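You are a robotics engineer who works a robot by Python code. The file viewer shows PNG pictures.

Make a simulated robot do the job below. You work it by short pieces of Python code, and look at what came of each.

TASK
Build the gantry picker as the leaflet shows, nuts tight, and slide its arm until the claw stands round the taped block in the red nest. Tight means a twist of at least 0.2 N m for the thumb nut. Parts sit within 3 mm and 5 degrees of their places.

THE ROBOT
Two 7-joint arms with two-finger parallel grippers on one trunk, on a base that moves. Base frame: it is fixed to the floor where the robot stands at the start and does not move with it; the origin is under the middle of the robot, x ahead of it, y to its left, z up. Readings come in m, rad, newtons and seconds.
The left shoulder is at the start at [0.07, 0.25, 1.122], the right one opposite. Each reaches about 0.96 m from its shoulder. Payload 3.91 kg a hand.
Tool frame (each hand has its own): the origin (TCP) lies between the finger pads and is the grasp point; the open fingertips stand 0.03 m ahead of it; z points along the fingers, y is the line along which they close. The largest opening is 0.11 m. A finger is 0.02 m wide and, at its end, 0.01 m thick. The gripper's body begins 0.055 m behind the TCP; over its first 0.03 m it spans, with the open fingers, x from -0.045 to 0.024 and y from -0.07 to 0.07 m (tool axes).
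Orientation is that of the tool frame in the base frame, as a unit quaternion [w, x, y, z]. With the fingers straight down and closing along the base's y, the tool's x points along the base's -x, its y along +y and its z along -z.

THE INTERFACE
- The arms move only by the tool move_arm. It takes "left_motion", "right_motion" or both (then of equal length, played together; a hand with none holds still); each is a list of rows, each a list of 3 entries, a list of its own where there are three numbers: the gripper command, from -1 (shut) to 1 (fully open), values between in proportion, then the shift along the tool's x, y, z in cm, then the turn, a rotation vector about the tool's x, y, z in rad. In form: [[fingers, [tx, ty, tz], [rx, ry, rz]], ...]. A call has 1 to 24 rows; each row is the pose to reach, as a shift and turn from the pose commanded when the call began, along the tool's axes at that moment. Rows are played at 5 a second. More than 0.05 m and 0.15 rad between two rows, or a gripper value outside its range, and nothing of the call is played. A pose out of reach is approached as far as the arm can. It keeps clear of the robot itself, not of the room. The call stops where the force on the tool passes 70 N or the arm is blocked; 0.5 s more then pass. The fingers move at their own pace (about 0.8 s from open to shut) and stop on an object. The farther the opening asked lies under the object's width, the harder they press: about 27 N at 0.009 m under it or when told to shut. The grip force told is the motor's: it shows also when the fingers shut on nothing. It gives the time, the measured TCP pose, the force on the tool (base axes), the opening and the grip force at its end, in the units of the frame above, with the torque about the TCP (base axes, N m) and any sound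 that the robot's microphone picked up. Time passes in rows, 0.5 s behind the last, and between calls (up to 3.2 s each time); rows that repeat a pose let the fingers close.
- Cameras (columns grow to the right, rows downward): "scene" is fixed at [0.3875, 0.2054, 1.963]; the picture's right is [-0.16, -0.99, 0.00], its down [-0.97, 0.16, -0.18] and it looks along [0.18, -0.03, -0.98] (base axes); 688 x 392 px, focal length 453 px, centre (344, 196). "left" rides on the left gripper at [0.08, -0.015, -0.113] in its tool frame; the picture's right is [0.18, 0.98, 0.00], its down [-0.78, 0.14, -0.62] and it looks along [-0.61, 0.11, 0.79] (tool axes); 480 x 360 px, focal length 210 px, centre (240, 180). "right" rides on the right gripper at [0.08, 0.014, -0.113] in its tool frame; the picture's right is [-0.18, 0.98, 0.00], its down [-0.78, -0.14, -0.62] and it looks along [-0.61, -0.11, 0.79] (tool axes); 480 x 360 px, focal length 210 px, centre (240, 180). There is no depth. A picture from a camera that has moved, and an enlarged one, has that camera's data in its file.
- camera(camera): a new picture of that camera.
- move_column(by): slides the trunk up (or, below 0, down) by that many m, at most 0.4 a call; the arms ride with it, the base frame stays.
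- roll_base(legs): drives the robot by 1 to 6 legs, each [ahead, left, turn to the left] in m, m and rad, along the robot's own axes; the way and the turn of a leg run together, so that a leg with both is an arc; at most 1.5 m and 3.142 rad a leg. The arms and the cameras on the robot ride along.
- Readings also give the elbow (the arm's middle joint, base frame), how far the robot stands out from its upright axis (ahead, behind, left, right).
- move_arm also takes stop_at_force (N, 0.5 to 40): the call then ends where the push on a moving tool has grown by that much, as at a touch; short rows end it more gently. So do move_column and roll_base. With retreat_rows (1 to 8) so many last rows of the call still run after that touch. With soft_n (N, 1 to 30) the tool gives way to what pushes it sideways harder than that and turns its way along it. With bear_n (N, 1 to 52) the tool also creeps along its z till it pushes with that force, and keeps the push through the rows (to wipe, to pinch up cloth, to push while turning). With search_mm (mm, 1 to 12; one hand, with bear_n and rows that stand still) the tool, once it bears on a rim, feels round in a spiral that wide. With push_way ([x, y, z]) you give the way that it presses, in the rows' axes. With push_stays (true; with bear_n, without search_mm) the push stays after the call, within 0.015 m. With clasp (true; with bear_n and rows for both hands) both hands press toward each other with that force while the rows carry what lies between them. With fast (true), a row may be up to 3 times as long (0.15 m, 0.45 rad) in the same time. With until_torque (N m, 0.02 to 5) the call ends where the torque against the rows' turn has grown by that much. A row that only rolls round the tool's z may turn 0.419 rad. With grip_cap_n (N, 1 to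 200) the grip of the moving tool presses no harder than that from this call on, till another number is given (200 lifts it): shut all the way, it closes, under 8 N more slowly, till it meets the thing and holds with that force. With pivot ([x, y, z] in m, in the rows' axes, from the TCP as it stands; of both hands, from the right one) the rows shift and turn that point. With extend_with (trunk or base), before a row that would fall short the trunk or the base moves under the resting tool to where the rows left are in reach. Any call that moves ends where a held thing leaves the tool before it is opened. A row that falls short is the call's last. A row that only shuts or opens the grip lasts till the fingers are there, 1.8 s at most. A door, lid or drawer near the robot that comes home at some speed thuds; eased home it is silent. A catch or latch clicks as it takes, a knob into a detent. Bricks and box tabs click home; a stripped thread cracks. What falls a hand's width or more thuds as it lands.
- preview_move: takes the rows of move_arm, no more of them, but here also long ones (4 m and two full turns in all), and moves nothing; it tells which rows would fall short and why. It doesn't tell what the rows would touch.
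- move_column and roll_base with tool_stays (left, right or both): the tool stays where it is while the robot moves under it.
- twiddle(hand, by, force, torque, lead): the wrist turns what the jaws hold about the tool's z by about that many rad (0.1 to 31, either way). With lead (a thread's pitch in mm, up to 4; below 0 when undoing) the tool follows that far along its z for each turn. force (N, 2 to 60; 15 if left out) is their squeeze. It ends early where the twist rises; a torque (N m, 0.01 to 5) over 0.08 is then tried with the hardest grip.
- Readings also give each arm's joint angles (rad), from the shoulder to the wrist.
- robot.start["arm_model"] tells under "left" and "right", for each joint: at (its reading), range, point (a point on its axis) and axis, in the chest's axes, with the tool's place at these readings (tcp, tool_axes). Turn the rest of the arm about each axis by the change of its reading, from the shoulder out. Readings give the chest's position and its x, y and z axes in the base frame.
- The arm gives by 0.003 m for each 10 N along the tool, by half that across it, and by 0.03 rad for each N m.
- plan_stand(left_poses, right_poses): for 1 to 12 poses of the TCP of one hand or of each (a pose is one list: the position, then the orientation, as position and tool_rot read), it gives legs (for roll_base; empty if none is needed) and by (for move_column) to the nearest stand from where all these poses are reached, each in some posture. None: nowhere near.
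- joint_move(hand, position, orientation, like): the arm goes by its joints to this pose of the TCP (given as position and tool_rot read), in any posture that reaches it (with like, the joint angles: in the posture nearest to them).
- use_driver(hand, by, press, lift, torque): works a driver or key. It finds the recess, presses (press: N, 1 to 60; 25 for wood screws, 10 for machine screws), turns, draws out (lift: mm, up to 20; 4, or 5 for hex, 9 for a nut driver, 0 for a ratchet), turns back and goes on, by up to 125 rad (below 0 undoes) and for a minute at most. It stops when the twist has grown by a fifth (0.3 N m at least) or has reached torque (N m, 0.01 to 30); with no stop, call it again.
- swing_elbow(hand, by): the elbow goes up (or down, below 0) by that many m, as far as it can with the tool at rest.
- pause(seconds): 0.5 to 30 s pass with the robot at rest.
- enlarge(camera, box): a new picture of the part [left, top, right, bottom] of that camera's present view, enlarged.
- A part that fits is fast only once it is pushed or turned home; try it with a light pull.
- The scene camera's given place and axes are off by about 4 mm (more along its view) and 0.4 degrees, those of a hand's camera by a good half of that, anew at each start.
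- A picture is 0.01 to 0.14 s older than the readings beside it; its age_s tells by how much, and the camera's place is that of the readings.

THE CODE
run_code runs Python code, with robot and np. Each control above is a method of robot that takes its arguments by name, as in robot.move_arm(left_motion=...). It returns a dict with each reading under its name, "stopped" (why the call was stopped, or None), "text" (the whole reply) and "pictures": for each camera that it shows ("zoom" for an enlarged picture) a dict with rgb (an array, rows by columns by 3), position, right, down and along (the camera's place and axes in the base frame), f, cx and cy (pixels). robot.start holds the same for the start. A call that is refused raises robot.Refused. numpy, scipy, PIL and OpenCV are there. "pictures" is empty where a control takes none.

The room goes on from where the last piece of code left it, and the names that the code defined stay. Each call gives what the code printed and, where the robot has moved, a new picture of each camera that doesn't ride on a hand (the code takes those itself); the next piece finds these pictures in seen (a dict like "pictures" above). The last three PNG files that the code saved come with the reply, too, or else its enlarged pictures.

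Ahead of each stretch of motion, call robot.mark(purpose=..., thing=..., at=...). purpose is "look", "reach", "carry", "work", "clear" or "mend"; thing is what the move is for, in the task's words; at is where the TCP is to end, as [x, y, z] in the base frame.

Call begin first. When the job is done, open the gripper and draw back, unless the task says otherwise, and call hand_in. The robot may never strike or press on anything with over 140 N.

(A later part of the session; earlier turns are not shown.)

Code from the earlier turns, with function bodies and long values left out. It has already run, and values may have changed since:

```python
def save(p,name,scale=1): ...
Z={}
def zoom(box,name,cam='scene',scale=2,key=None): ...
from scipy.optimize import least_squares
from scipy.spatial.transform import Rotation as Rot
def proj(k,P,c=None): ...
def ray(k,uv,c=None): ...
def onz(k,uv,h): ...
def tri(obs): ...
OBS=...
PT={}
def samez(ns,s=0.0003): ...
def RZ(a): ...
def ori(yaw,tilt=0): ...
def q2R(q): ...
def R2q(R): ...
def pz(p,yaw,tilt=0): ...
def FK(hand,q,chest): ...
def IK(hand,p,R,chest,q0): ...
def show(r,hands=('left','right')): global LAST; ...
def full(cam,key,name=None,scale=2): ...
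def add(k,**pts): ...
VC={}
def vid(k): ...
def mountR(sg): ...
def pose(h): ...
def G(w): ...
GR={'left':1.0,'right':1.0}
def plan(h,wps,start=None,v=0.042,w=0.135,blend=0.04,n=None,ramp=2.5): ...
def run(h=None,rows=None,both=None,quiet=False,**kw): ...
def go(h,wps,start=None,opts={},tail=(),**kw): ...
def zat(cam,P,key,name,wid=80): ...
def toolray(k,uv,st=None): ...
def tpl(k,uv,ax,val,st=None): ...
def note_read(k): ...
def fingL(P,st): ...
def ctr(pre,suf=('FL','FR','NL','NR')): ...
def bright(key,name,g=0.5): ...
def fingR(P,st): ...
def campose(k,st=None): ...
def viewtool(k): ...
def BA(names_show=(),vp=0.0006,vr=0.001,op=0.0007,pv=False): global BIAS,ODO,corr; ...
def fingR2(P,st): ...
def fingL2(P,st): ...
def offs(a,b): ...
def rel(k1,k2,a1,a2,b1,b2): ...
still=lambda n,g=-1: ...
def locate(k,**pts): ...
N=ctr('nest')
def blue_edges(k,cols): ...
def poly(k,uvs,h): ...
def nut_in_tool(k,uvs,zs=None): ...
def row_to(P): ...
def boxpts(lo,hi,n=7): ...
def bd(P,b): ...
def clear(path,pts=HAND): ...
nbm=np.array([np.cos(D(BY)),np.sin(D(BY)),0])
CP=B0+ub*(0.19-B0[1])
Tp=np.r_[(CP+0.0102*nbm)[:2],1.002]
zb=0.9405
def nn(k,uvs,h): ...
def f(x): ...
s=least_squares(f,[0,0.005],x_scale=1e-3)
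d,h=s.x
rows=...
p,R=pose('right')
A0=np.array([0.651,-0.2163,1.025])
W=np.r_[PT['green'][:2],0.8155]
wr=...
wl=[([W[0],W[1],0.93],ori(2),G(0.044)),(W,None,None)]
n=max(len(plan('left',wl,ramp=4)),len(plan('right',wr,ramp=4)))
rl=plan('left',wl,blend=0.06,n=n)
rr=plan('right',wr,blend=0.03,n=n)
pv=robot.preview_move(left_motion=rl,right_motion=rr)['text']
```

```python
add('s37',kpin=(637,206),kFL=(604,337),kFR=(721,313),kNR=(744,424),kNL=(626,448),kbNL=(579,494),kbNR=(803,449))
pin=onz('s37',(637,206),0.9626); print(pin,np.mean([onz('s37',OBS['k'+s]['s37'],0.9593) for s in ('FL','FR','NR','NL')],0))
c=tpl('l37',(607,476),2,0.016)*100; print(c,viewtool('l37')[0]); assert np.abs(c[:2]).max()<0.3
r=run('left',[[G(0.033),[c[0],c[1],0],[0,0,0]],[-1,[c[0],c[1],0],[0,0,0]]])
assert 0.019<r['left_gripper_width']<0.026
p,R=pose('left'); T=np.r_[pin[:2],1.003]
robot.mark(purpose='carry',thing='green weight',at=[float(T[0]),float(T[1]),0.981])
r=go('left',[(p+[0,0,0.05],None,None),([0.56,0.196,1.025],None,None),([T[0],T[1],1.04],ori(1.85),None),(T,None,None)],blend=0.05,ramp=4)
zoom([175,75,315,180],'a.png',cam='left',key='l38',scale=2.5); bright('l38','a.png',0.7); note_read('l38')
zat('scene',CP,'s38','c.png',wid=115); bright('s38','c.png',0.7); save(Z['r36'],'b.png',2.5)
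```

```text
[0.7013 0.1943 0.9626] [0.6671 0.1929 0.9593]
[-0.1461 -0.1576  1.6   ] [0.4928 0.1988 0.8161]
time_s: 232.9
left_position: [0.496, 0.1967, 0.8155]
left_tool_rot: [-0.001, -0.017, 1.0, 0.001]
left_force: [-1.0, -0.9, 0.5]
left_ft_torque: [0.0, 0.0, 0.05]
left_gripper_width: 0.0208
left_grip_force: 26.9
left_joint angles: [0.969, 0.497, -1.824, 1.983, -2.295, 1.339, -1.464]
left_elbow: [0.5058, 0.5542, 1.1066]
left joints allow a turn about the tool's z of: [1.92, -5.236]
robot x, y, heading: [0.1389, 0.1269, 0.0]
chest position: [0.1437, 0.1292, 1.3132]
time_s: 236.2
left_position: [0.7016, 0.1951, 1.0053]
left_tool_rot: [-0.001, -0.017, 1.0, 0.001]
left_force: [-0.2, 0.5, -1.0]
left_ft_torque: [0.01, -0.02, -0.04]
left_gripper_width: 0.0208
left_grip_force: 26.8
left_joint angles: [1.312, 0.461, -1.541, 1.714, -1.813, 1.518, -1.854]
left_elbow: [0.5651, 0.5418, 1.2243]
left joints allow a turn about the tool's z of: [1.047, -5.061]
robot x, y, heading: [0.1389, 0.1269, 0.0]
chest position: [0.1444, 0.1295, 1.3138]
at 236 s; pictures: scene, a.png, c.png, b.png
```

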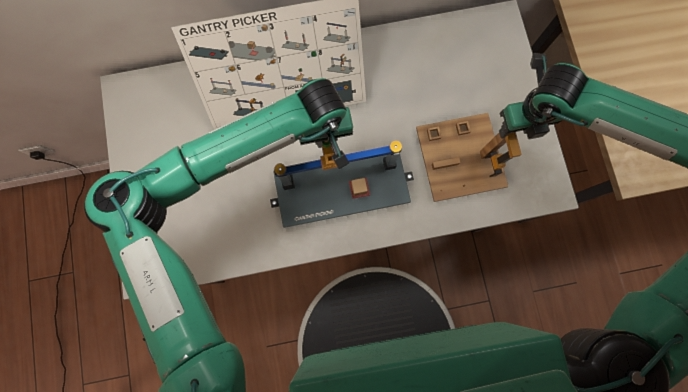

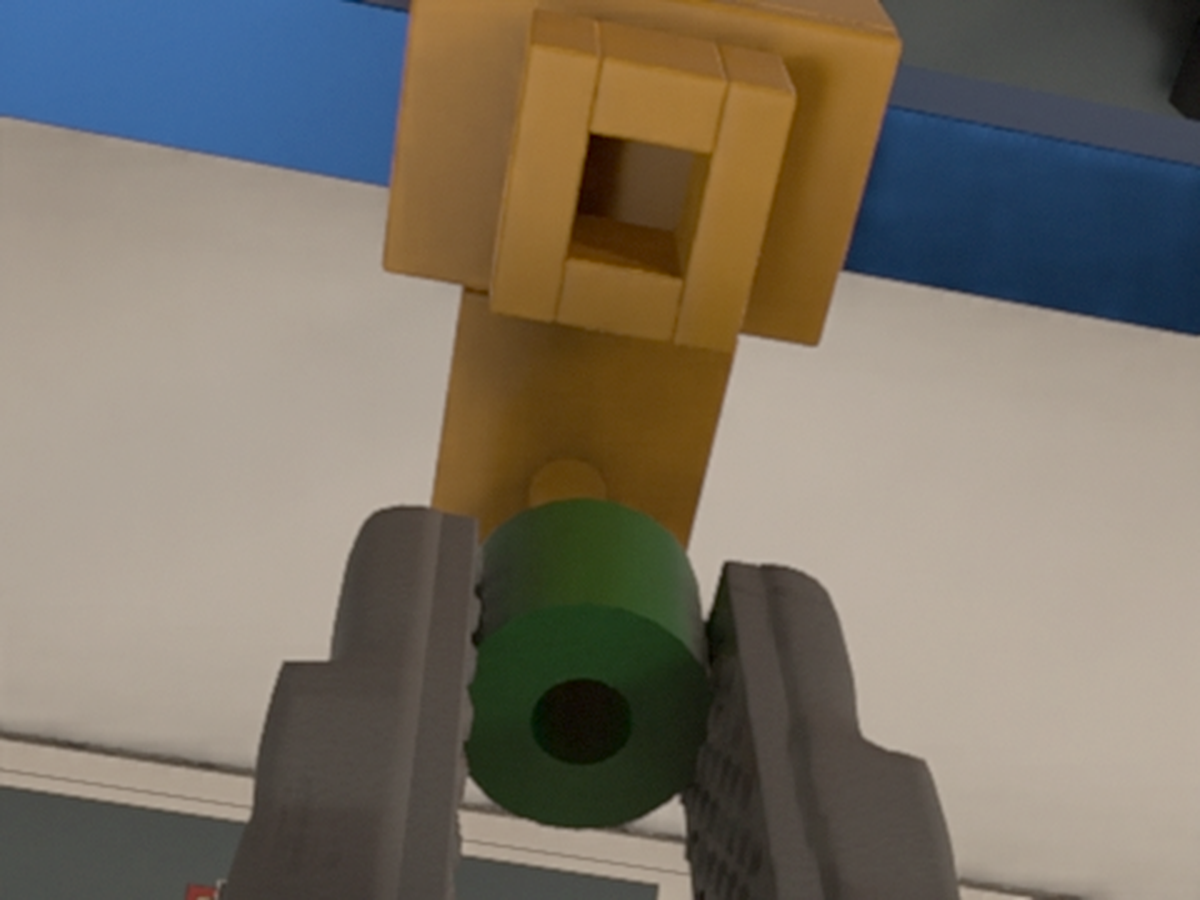

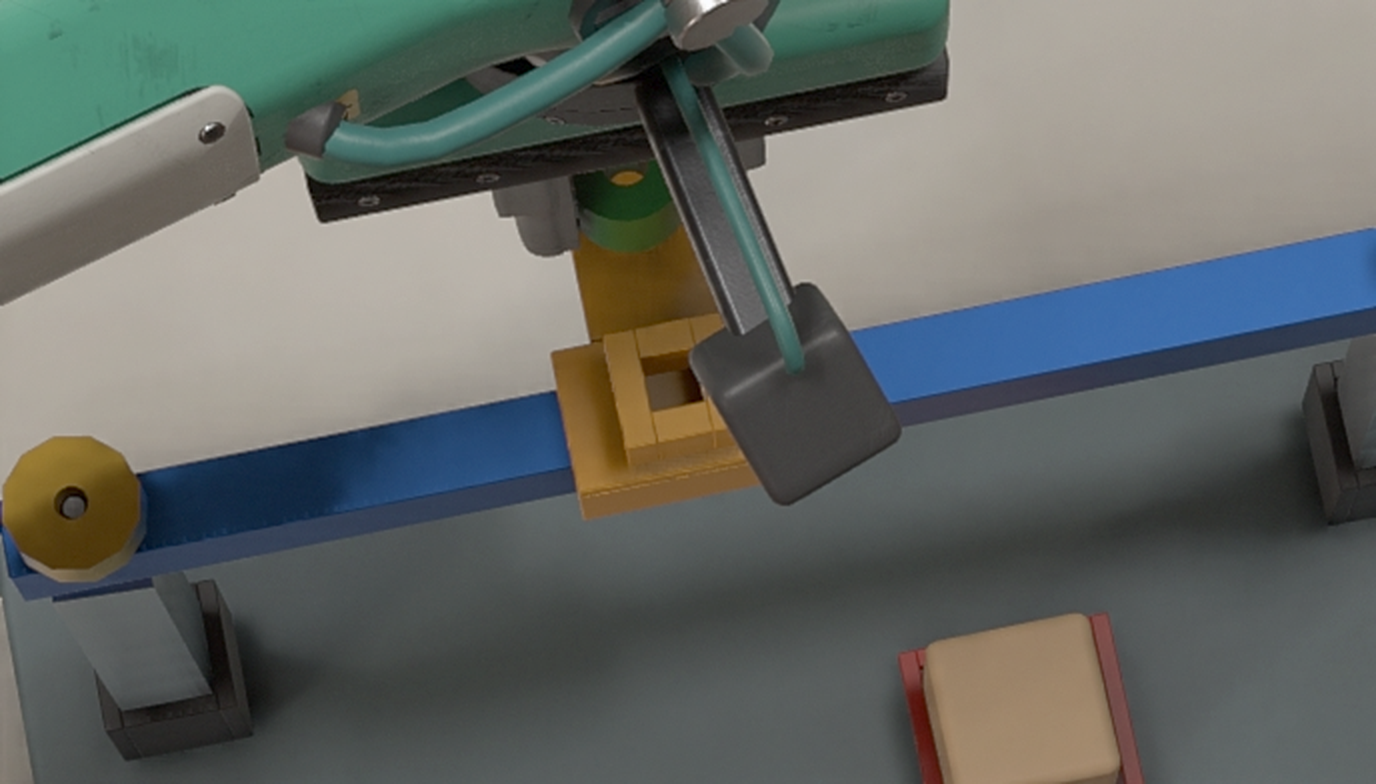

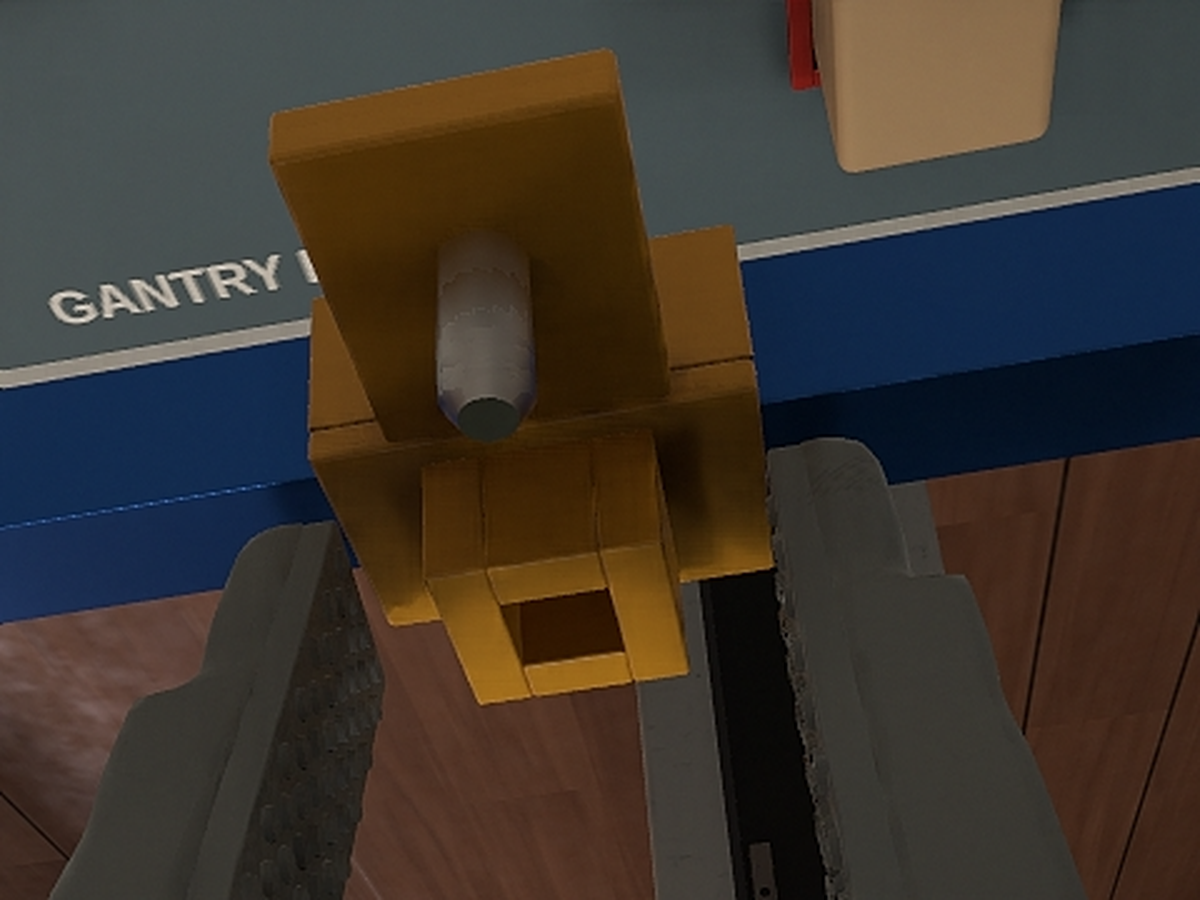

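```python
add('l38',kNR=(528,42),kNL=(797,94),kFL=(735,353),kFR=(490,312),kbNL=(902,39))
add('r36',kpin=(488,420),kFL=(424,578),kFR=(663,544),kNR=(690,676),kNL=(479,706),kbNL=(389,627),kbNR=(774,567))
add('l37',green=(607,476))
BA(['kpin','kNR','kNL','kFL','kFR','green'])
p,R=viewtool('l38'); wt=tpl('l38',(581,722),2,0.0163); print(p,R,wt,VC[vid('l38')])
wb=wt+[0,0,0.0195]; d=PT['kpin']-(p+R@wb); print('offset',d); assert np.abs(d[:2]).max()<0.003
h=-d[2]
rows=[[-1,(R.T@np.r_[d[:2],-z]*100).tolist(),[0,0,0]] for z in [h*0.4,h-0.001,h+0.002,h+0.005,h+0.009,h+0.013,h+0.0155,h+0.017,h+0.0183,h+0.0195,h+0.0207]]
r=run('left',rows,stop_at_force=2.0)
zoom([175,75,315,180],'a.png',cam='left',key='l39',scale=2.5); bright('l39','a.png',0.7); print(viewtool('l39')[0])
zat('scene',CP,'s39','c.png',wid=115); bright('s39','c.png',0.7)
```

```text
green [0.4954 0.1969 0.7989] [0.8 0.7 1. ] {'s_green': [0.7, 0.2], 'l_plate': [0.1, 0.3], 'r31_g': [-0.2, -0.1], 'r20_g': [0.0, -0.1], 'l37': [0.0, -0.1]}
kpin [0.7018 0.1944 0.9613] [0.8 0.7 1. ] {'s37': [0.3, -0.0], 'r36': [-0.2, 0.0]}
kFL [0.6785 0.2049 0.958 ] [0.8 0.7 1. ] {'s37': [-1.0, -1.0], 'l38': [-1.0, -1.1], 'r36': [-0.6, 0.3]}
kFR [0.6793 0.1821 0.9584] [0.8 0.7 1. ] {'s37': [-0.8, -1.3], 'l38': [-0.9, -1.1], 'r36': [-0.7, 0.2]}
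kNR [0.6565 0.1811 0.9584] [0.8 0.7 1. ] {'s37': [0.8, 0.8], 'l38': [1.2, 0.8], 'r36': [0.9, -0.1]}
kNL [0.6557 0.2041 0.9583] [0.8 0.7 1. ] {'s37': [0.4, 0.5], 'l38': [-0.1, 0.3], 'r36': [-0.2, 0.0]}
mount [[ 0.05 -1.36  6.83  1.46 -2.66  4.46]
 [-2.05  1.03 -1.16  3.78 -1.3   0.64]
 [ 3.16  1.39  1.92 -1.85  3.11 -5.86]] odo [0.0452 0.0361 0.0958] bias [[-0.001  -0.1467  0.228 ]
 [-0.1751  0.1812 -0.0804]] cost 187.76899551294375
[0.7009 0.1953 1.0051] [[-0.9994 -0.0339 -0.0021]
 [-0.0339  0.9994  0.0015]
 [ 0.0021  0.0016 -1.    ]] [-0.001  -0.      0.0163] [-0.0003 -0.0004 -0.0002  0.0003  0.0005 -0.0002]
offset [ 0.    -0.001 -0.008]
time_s: 238.3
left_position: [0.7022, 0.1933, 0.9813]
left_tool_rot: [-0.001, -0.017, 1.0, 0.001]
left_force: [-0.5, -0.4, -0.9]
left_ft_torque: [0.0, 0.0, -0.01]
left_gripper_width: 0.0208
left_grip_force: 26.5
left_joint angles: [1.283, 0.452, -1.562, 1.691, -1.843, 1.487, -1.859]
left_elbow: [0.5598, 0.5372, 1.2107]
left joints allow a turn about the tool's z of: [1.047, -5.061]
robot x, y, heading: [0.1389, 0.1269, 0.0]
chest position: [0.1444, 0.1295, 1.3137]
stopped in row 8 (left hand): the force on the tool changed by as much as was asked; the commanded pose now lies on the row's line, as far along as the tool got
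[0.7007 0.1945 0.981 ]
at 238 s; pictures: scene, a.png, c.png
```

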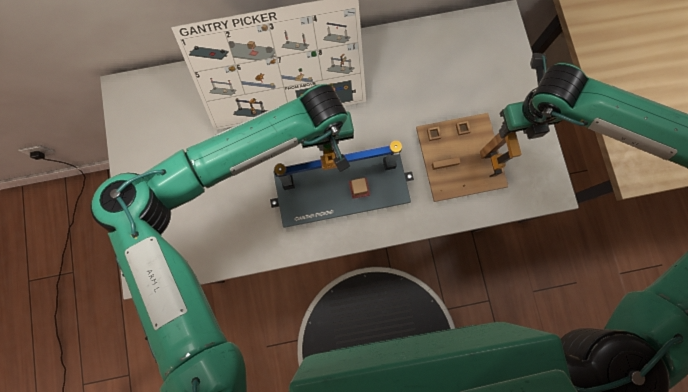

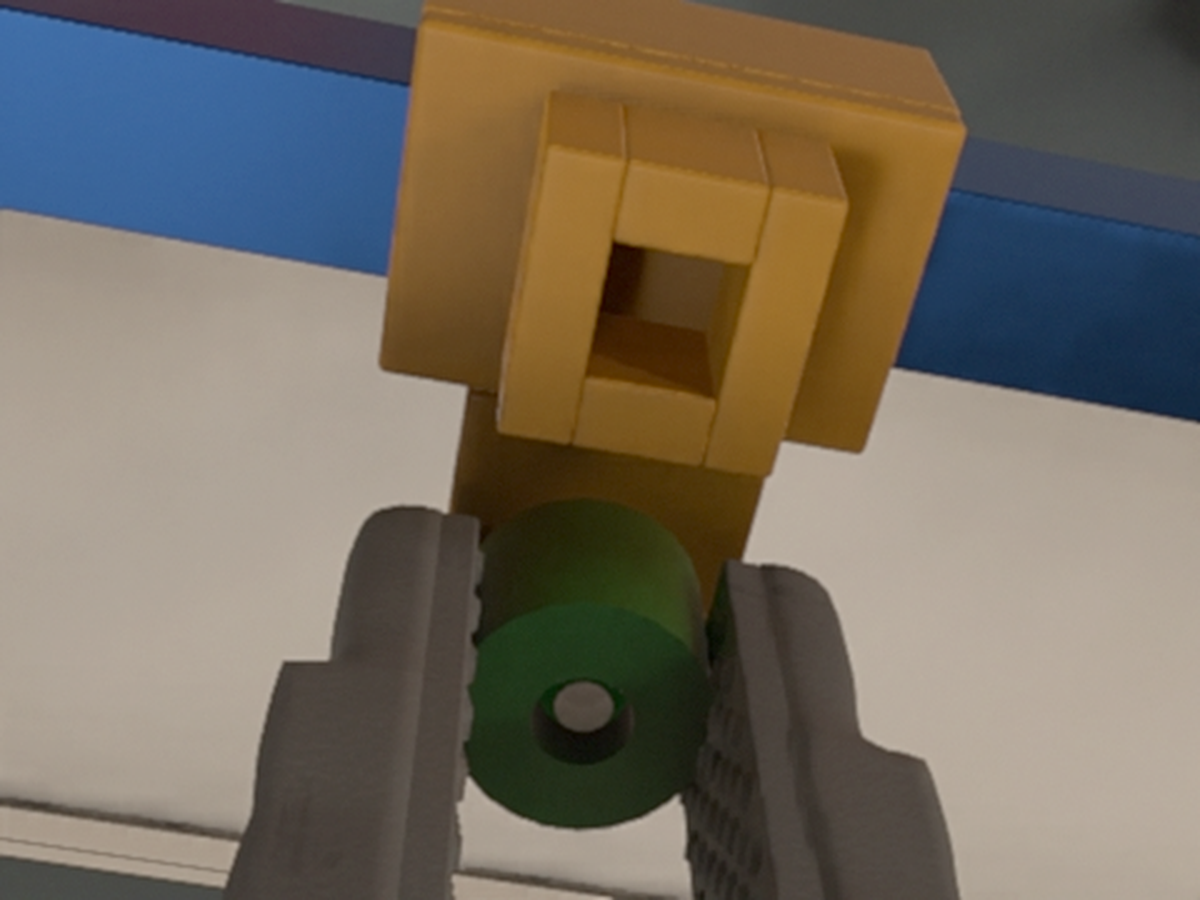

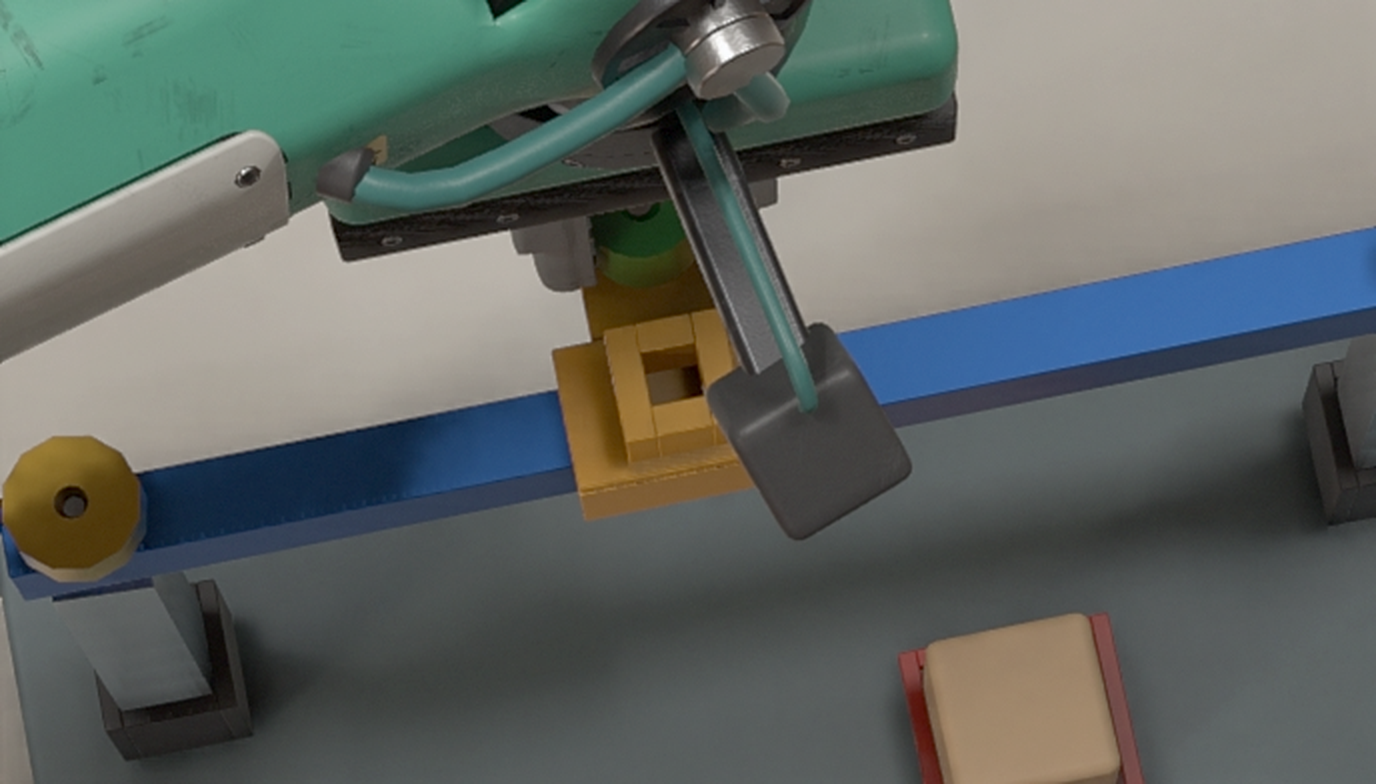

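```python
print('pin top in tool',tpl('l39',(583,707),0,-0.001),'weight top',wt)
robot.mark(purpose='clear',thing='green weight',at=[0.702,0.194,0.981])
r=run('left',[[G(0.044),[0,0,0],[0,0,0]]])
zoom([175,75,315,180],'a.png',cam='left',key='l40',scale=2.5); bright('l40','a.png',0.7); note_read('l40'); print(viewtool('l40')[0])
zat('scene',CP,'s40','c.png',wid=115); bright('s40','c.png',0.7)
```

```text
pin top in tool [-0.001   0.0002  0.0188] weight top [-0.001  -0.      0.0163]
time_s: 238.9
left_position: [0.7025, 0.1934, 0.9815]
left_tool_rot: [-0.001, -0.017, 1.0, 0.001]
left_force: [-0.1, -0.5, 1.2]
left_mean force: [0.1, -0.21, -0.36]
left_ft_torque: [0.04, 0.02, -0.02]
left_gripper_width: 0.0437
left_grip_force: 0.1
left_joint angles: [1.283, 0.45, -1.562, 1.689, -1.843, 1.489, -1.861]
left_elbow: [0.5598, 0.5372, 1.2107]
left joints allow a turn about the tool's z of: [1.047, -5.061]
robot x, y, heading: [0.1389, 0.1268, 0.0]
chest position: [0.1443, 0.1295, 1.3138]
[0.7009 0.1946 0.9812]
at 239 s; pictures: scene, a.png, c.png
```

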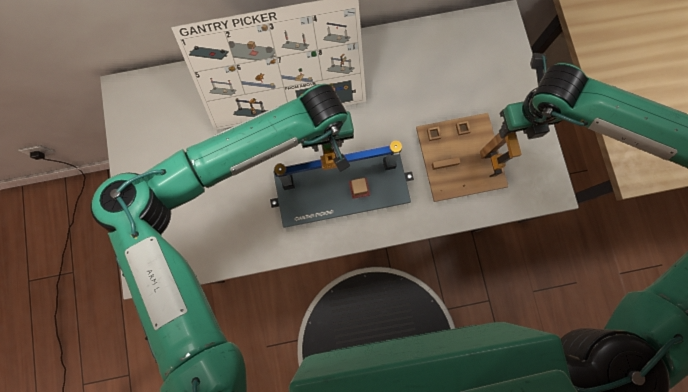

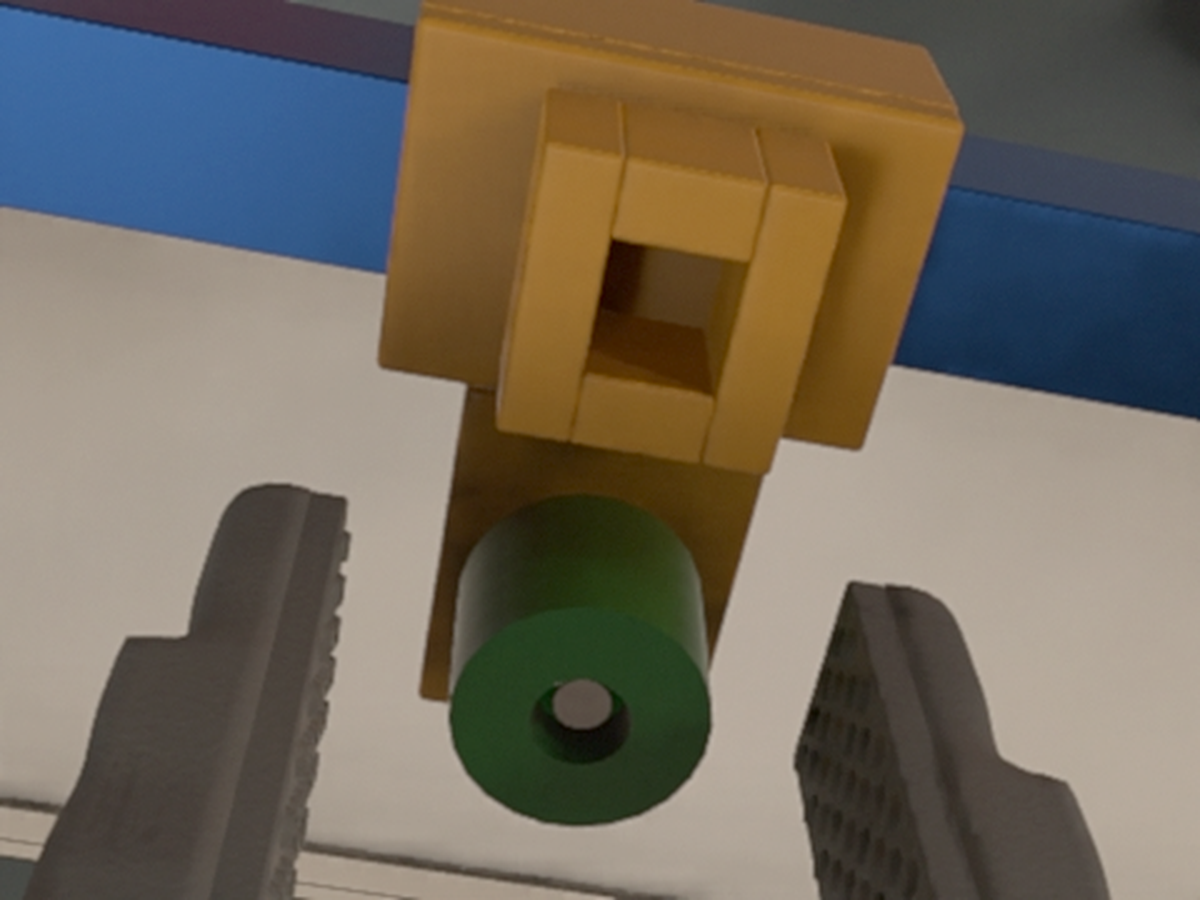

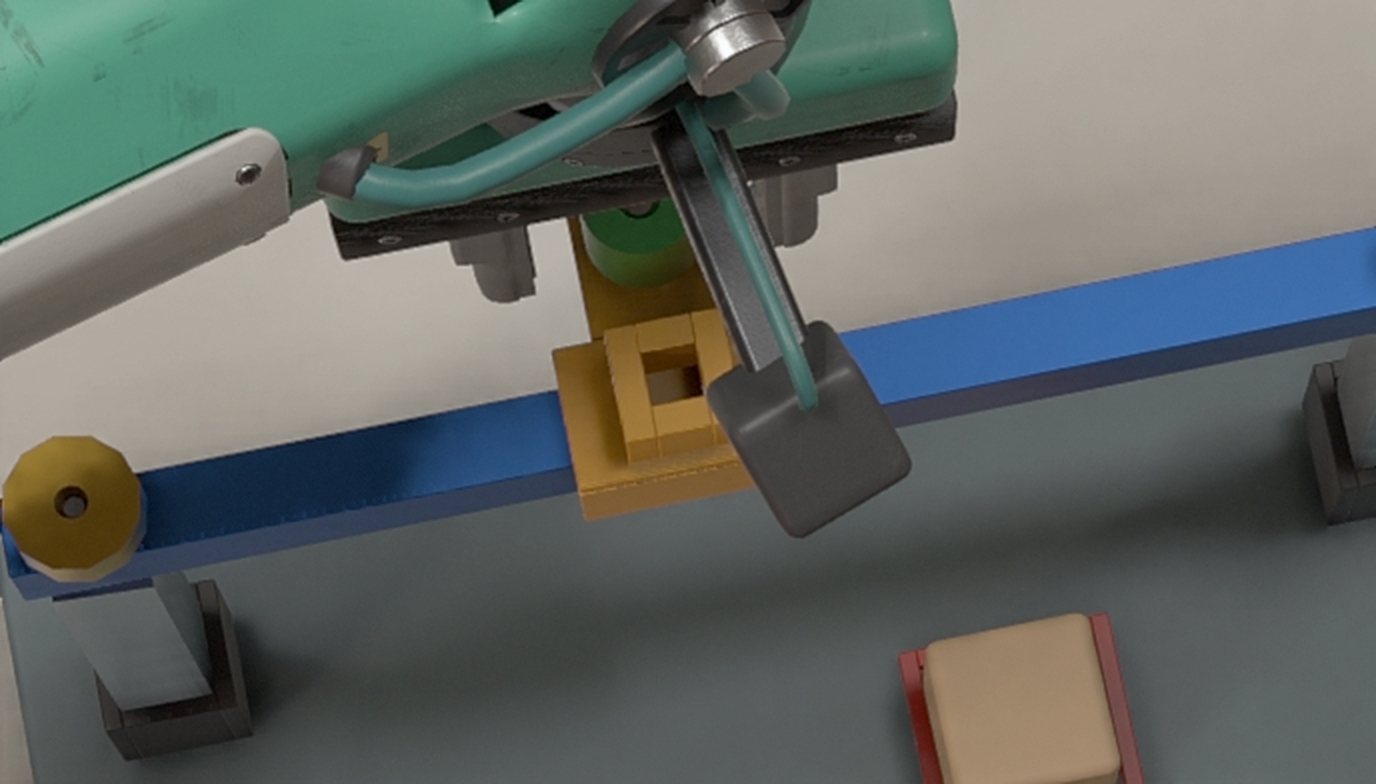

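```python
add('r37',aFL=(439,392),aFR=(647,358),aNR=(727,850),aNL=(562,878),peg1=(73,488),peg2=(317,447),trNL=(24,580),stFL=(455,272))
add('s_tray_top',stFL=(1083,376),stNL=(1110,477),sttFL=(1107,348)); add('r1_arm',stFL=(630,728),stNL=(596,624),sttFL=(619,770)); add('r37',sttFL=(447,318))
BA(['aFL','aFR','aNR','aNL','stFL','stNL','sttFL','peg1','peg2'])
p,R=viewtool('r37'); print(p,R)
for h in (0.983,0.985):
    E=np.array([onz('r37',uv,h) for uv in [(446,430),(553,840),(659,430),(721,810)]]); print(E)
    for a,b in ((0,1),(2,3)): d=E[a]-E[b]; print(np.degrees(np.arctan2(d[1],d[0])))
def onx(k,uv,x,ax=0):
    p,d=ray(k,uv); return p+d*(x-p[ax])/d[ax]
print('bar lower far edge',onx('r37',(545,311),0.6665))
zoom([195,95,275,155],'a.png',cam='right',key='r40',scale=2.5); bright('r40','a.png',0.7); note_read('r40')
zoom([440,115,555,180],'b.png',key='s40a'); bright('s40a','b.png',0.7)
for uv in [(0,132),(30,127),(322,104),(345,145),(383,636),(610,562),(583,527)]: print(uv,onx('r17_arm',uv,-0.2085,1))
```

```text
peg1 [ 0.5798 -0.0832  0.7968] [0.8 0.7 1. ] {'s_tray_bot': [1.3, -0.9], 'l_tray': [0.9, -0.6], 'r1_car': [-0.0, 0.2], 'r37': [-0.3, 0.5]}
peg2 [ 0.5816 -0.1431  0.7969] [0.8 0.7 0.9] {'s_tray_bot': [1.4, -0.2], 'l_tray': [1.4, 0.2], 'r_tray': [1.1, 0.1], 'r1_car': [-0.6, 0.3], 'r32': [-0.4, 0.2], 'r37': [0.4, 0.5]}
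aFL [ 0.6655 -0.2051  0.9866] [0.9 0.8 1.2] {'s_tray_top': [1.8, 0.4], 'r1_arm': [1.7, -0.2], 'r37': [-0.7, -0.7]}
aFR [ 0.666  -0.2261  0.9863] [0.9 0.9 1.2] {'s_tray_top': [0.4, 0.6], 'r1_arm': [-1.3, 0.2], 'r37': [-2.7, -1.3]}
aNR [ 0.5977 -0.2283  0.9813] [0.9 0.9 1.2] {'s_tray_top': [0.4, -0.3], 'r1_arm': [0.1, -0.4], 'r37': [-0.4, -0.1]}
aNL [ 0.5967 -0.2068  0.9821] [0.9 0.8 1.1] {'s_tray_top': [0.7, 1.4], 'r1_arm': [1.7, 1.4], 'r37': [1.1, 0.0]}
stFL [ 0.6671 -0.205   0.9555] [0.8 0.8 1. ] {'r37': [1.6, 0.9], 's_tray_top': [-0.3, -2.0], 'r1_arm': [1.8, -0.8]}
stNL [ 0.6461 -0.2052  0.9549] [1.  1.  1.7] {'s_tray_top': [-2.0, 0.8], 'r1_arm': [-1.8, 1.0]}
sttFL [ 0.667  -0.2049  0.9697] [0.8 0.8 0.9] {'s_tray_top': [0.1, 2.0], 'r1_arm': [-0.9, 1.1], 'r37': [-0.8, -0.7]}
mount [[-0.23 -0.9   7.09  1.92 -2.42  4.43]
 [-2.04  0.99 -1.17  3.64 -1.34  0.58]
 [ 3.21  1.44  1.99 -1.93  3.04 -5.91]] odo [0.0341 0.0333 0.1133] bias [[ 0.0628 -0.1692  0.2185]
 [-0.1973  0.1657 -0.0562]] cost 198.90917557811275
[ 0.6483 -0.2155  1.0262] [[ 0.9996  0.0289  0.0034]
 [ 0.0289 -0.9996 -0.002 ]
 [ 0.0033  0.0021 -1.    ]]
[[ 0.6598 -0.2044  0.983 ]
 [ 0.6038 -0.2066  0.983 ]
 [ 0.6566 -0.2266  0.983 ]
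 [ 0.6056 -0.2282  0.983 ]]
2.308257041952721
1.8007813787752407
[[ 0.6607 -0.2047  0.985 ]
 [ 0.6054 -0.2069  0.985 ]
 [ 0.6575 -0.2266  0.985 ]
 [ 0.6071 -0.2282  0.985 ]]
2.308257041952719
1.8007813787752438
bar lower far edge [ 0.6665 -0.2157  0.9707]
(0, 132) [ 0.5876 -0.2085  0.8502]
(30, 127) [ 0.5876 -0.2085  0.8465]
(322, 104) [ 0.5898 -0.2085  0.8075]
(345, 145) [ 0.5943 -0.2085  0.808 ]
(383, 636) [ 0.643  -0.2085  0.8488]
(610, 562) [ 0.6457 -0.2085  0.8092]
(583, 527) [ 0.6407 -0.2085  0.8098]
at 239 s; pictures: a.png, b.png
```

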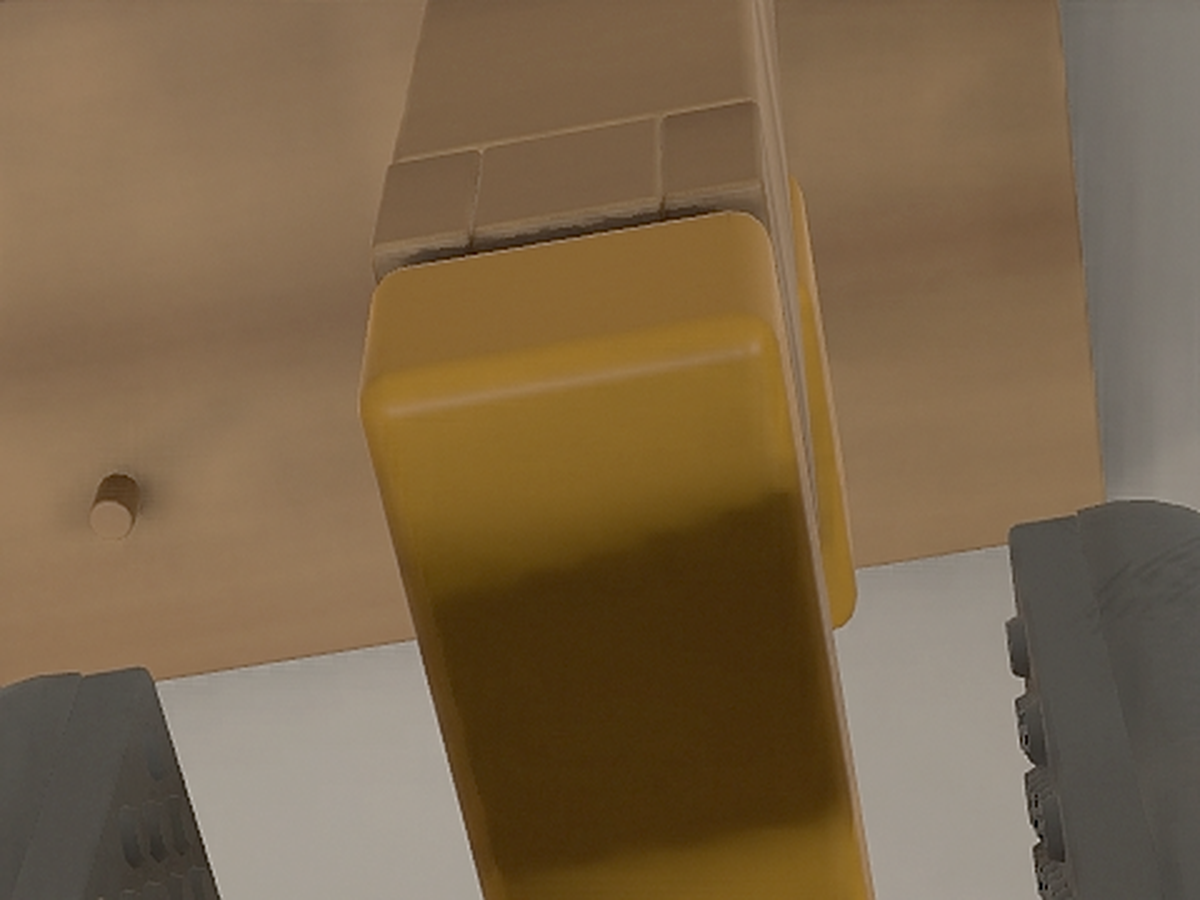

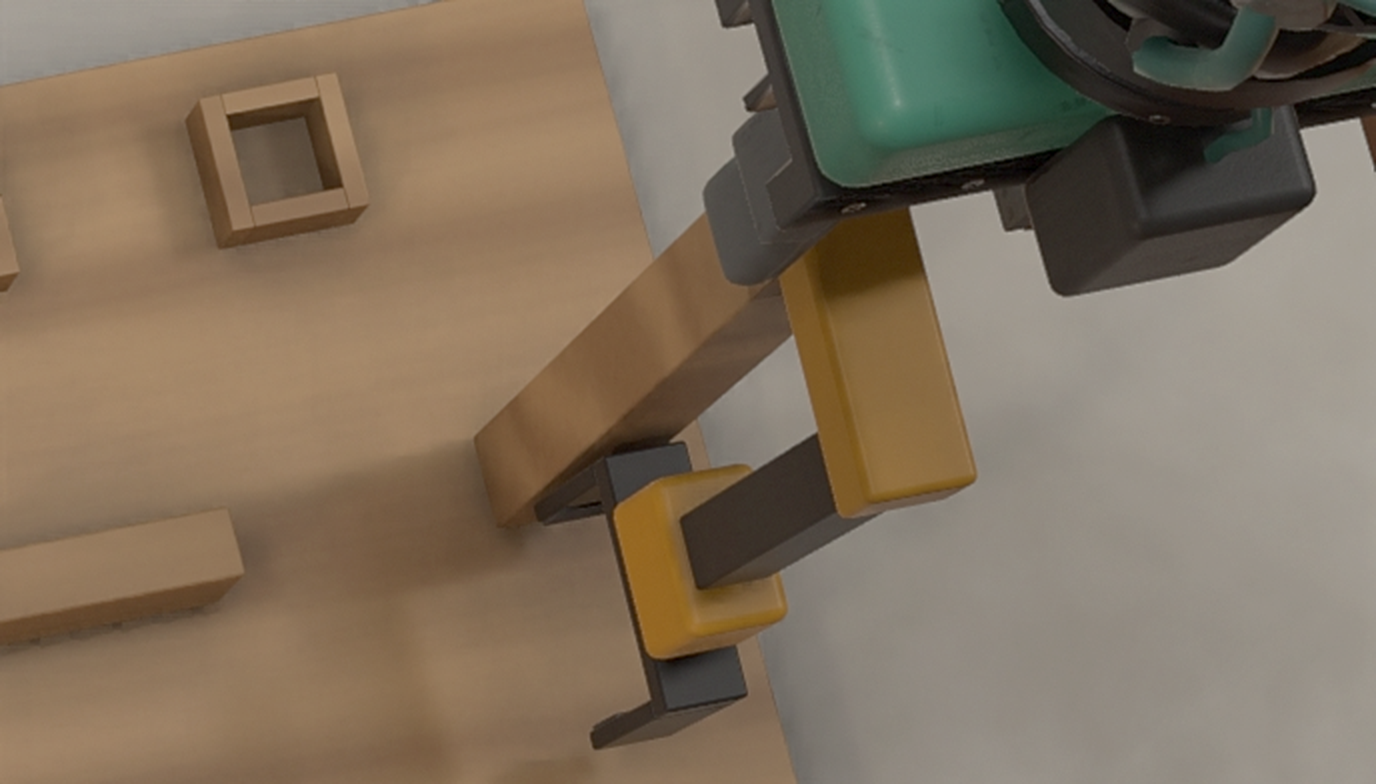

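```python
p,R=viewtool('r37'); Ra_=ori(-178.2,3.3); Ta=np.array([0.648,-0.2160,0.9728])-0.03*Ra_[:,2]
pl,Rl=pose('left')
wl=[(pl+[0,0,0.06],None,None),([0.64,0.45,1.085],ori(-20),None)]
rl=plan('left',wl,blend=0.03,ramp=3); n=len(rl)
rr=plan('right',[(Ta,Ra_,G(0.036))],start=(p,R),n=5); rr=[[GR['right'],[0,0,0],[0,0,0]]]*(n-5)+rr
pv=robot.preview_move(left_motion=rl,right_motion=rr)['text']; print(n,pv); assert 'every row' in pv
robot.mark(purpose='reach',thing='arm with claw',at=Ta.tolist())
r=run(both={'left':rl,'right':rr})
zoom([160,70,320,190],'a.png',cam='right',key='r41',scale=2.5); bright('r41','a.png',0.7); note_read('r41'); print(Ta,viewtool('r41'))
full('left','l41','b.png'); note_read('l41'); zat('left',CP+[0.01,0,0.01],'l41_c','c.png'); bright('l41_c','c.png',0.7)
for n_ in ('stFL','sttFL','peg1','peg2','trNL'): print(n_,proj('r41',PT[n_]))
```

```text
11 every row is in reach
time_s: 242.2
left_position: [0.6383, 0.4501, 1.0827]
left_tool_rot: [0.0, 0.173, 0.985, 0.0]
left_force: [-0.4, 0.1, 0.5]
left_ft_torque: [0.03, 0.04, 0.01]
left_gripper_width: 0.0437
left_grip_force: 0.0
left_joint angles: [1.377, 1.126, -1.449, 2.054, -1.669, 1.56, -2.566]
left_elbow: [0.3941, 0.731, 1.2812]
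right_position: [0.6466, -0.2168, 1.0043]
right_tool_rot: [0.001, 0.999, 0.015, 0.028]
right_force: [0.4, 0.2, -0.1]
right_ft_torque: [0.03, 0.02, 0.01]
right_gripper_width: 0.0376
right_grip_force: 0.1
right_joint angles: [1.461, 1.157, -1.766, 2.004, -1.789, 1.286, 0.857]
right_elbow: [0.3845, -0.4753, 1.2931]
left joints allow a turn about the tool's z of: [0.349, -5.585]
right joints allow a turn about the tool's z of: [2.094, -3.84]
robot x, y, heading: [0.1389, 0.1269, 0.0]
chest position: [0.1437, 0.1304, 1.3126]
[ 0.6463 -0.2161  1.0028] (array([ 0.6474, -0.2167,  1.0046]), array([[ 0.998 ,  0.0291,  0.0556],
       [ 0.0294, -0.9996, -0.0041],
       [ 0.0555,  0.0058, -0.9984]]))
stFL [433.9583 356.357 ]
sttFL [419.6708 403.8643]
peg1 [ 50.7541 579.3218]
peg2 [305.1542 537.9686]
trNL [ -0.3007 671.6135]
at 242 s; pictures: scene, a.png, b.png, c.png
```

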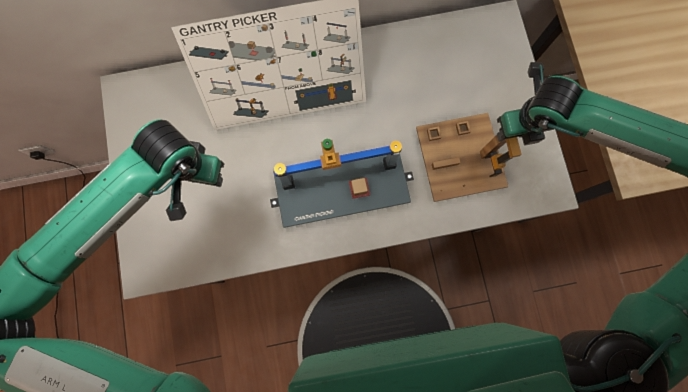

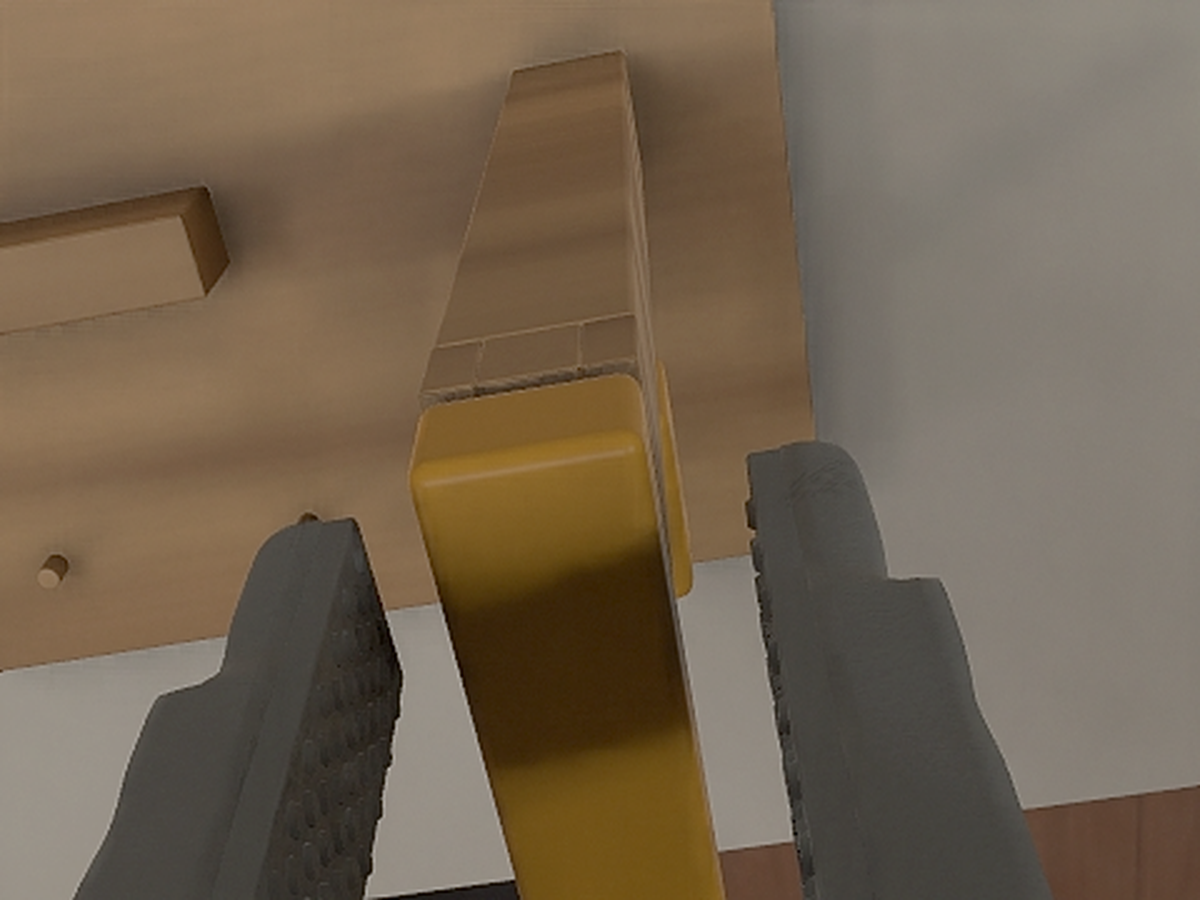

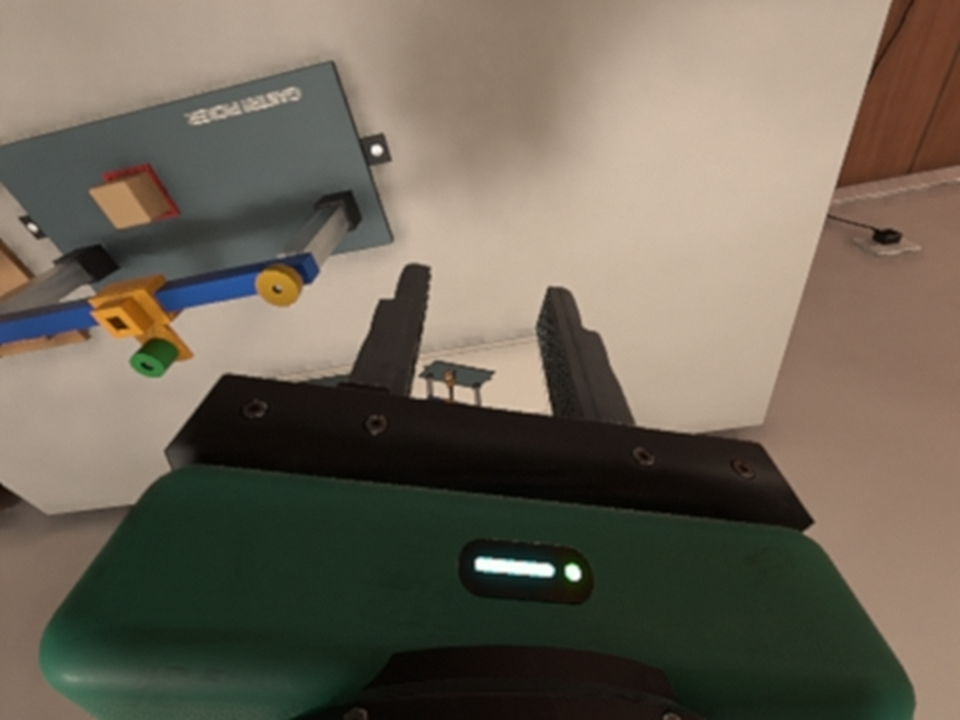

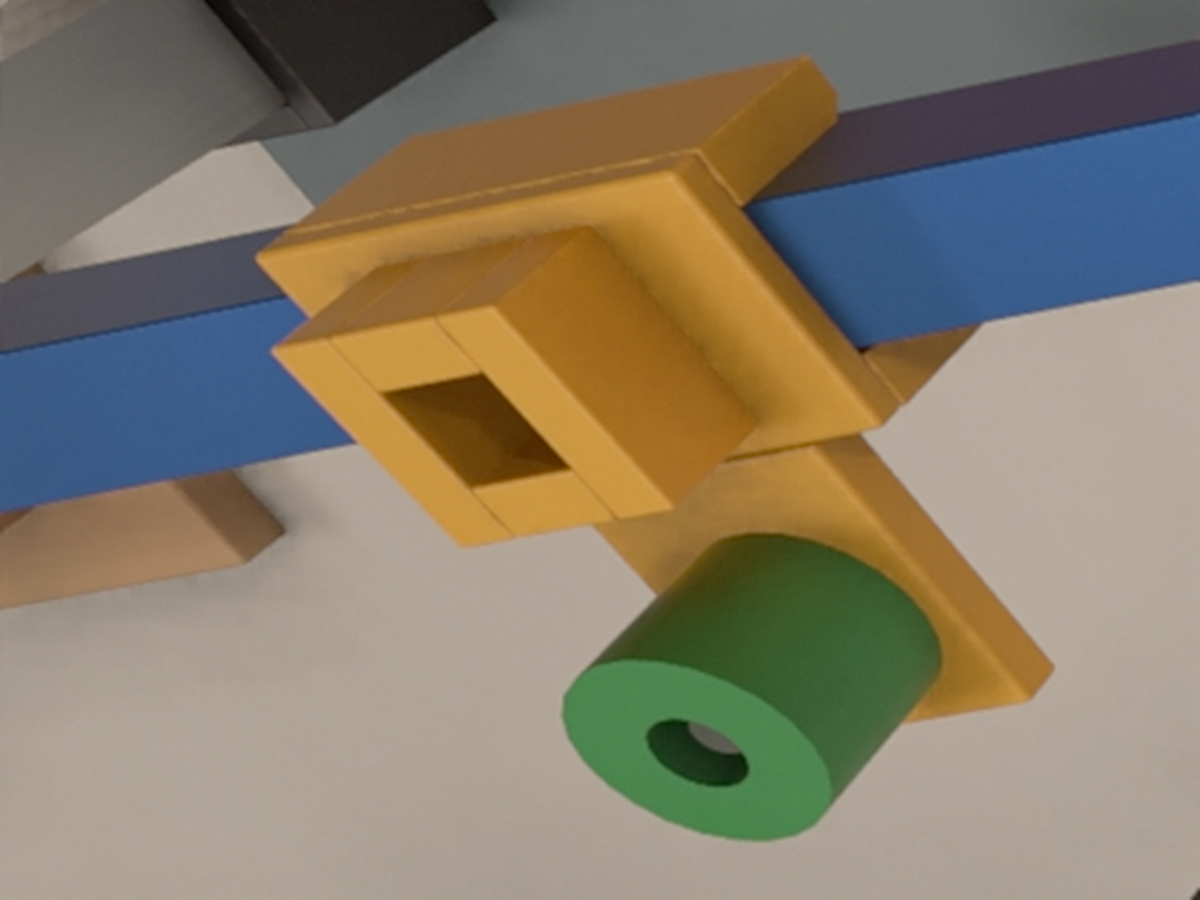

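```python
zat('scene',CP,'s41','c.png',wid=115); bright('s41','c.png',0.7)
z=zat('left',N,'l41_n','b.png'); bright('l41_n','b.png',0.7)
p,R=locate('r41',stFL=(432,350),sttFL=(419,398),peg1=(51,576)); t=R.T@(Ta-p)*100; w=Rot.from_matrix(R.T@Ra_).as_rotvec()*0.6; print(p,t,w); assert np.abs(t).max()<0.35
r=run('right',[[G(0.032),t.tolist(),w.tolist()],[-1,t.tolist(),w.tolist()]])
assert 0.018<r['right_gripper_width']<0.023
p,R=pose('right'); peg=np.array([0.6567,-0.2157,0.9697]); pt_=R.T@(peg-p); print('peg root in tool',pt_)
Ru=ori(-178.2,1.0)
robot.mark(purpose='carry',thing='arm with claw',at=[0.66,0.193,0.992])
r=go('right',[(peg+[0,0,0.022]-Ru@pt_,Ru,None)],n=5,opts=dict(stop_at_force=8))
zoom([160,70,320,190],'a.png',cam='right',key='r42',scale=2.5); bright('r42','a.png',0.7); note_read('r42')
```

```text
r41 [-0.47 -0.09  0.42  0.2   0.21 -0.05] [ 0.9  0.5 -0.5 -0.4 -0.5  0.3]
[ 0.6469 -0.2167  1.005 ] [-0.0782 -0.0702  0.2245] [ 0.0034  0.0014 -0.0012]
time_s: 243.1
right_position: [0.6449, -0.2168, 1.002]
right_tool_rot: [-0.002, 0.999, 0.014, 0.029]
right_force: [1.9, -1.8, 3.3]
right_ft_torque: [-0.09, 0.01, -0.02]
right_gripper_width: 0.0209
right_grip_force: 26.7
right_joint angles: [1.456, 1.161, -1.766, 2.007, -1.789, 1.279, 0.857]
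right_elbow: [0.3866, -0.4791, 1.2904]
right joints allow a turn about the tool's z of: [2.094, -3.84]
robot x, y, heading: [0.1389, 0.1268, 0.0]
chest position: [0.1438, 0.1303, 1.3126]
peg root in tool [ 0.0099 -0.0007  0.0329]
time_s: 244.6
right_position: [0.6458, -0.2162, 1.0236]
right_tool_rot: [0.002, 1.0, 0.019, 0.011]
right_force: [-1.0, -0.3, -0.2]
right_ft_torque: [0.04, 0.04, 0.0]
right_gripper_width: 0.0209
right_grip_force: 27.0
right_joint angles: [1.487, 1.155, -1.742, 2.004, -1.728, 1.346, 0.834]
right_elbow: [0.3878, -0.4773, 1.2982]
right joints allow a turn about the tool's z of: [2.094, -3.84]
robot x, y, heading: [0.1388, 0.1269, 0.0]
chest position: [0.1437, 0.1305, 1.3125]
at 245 s; pictures: scene, c.png, b.png, a.png
```

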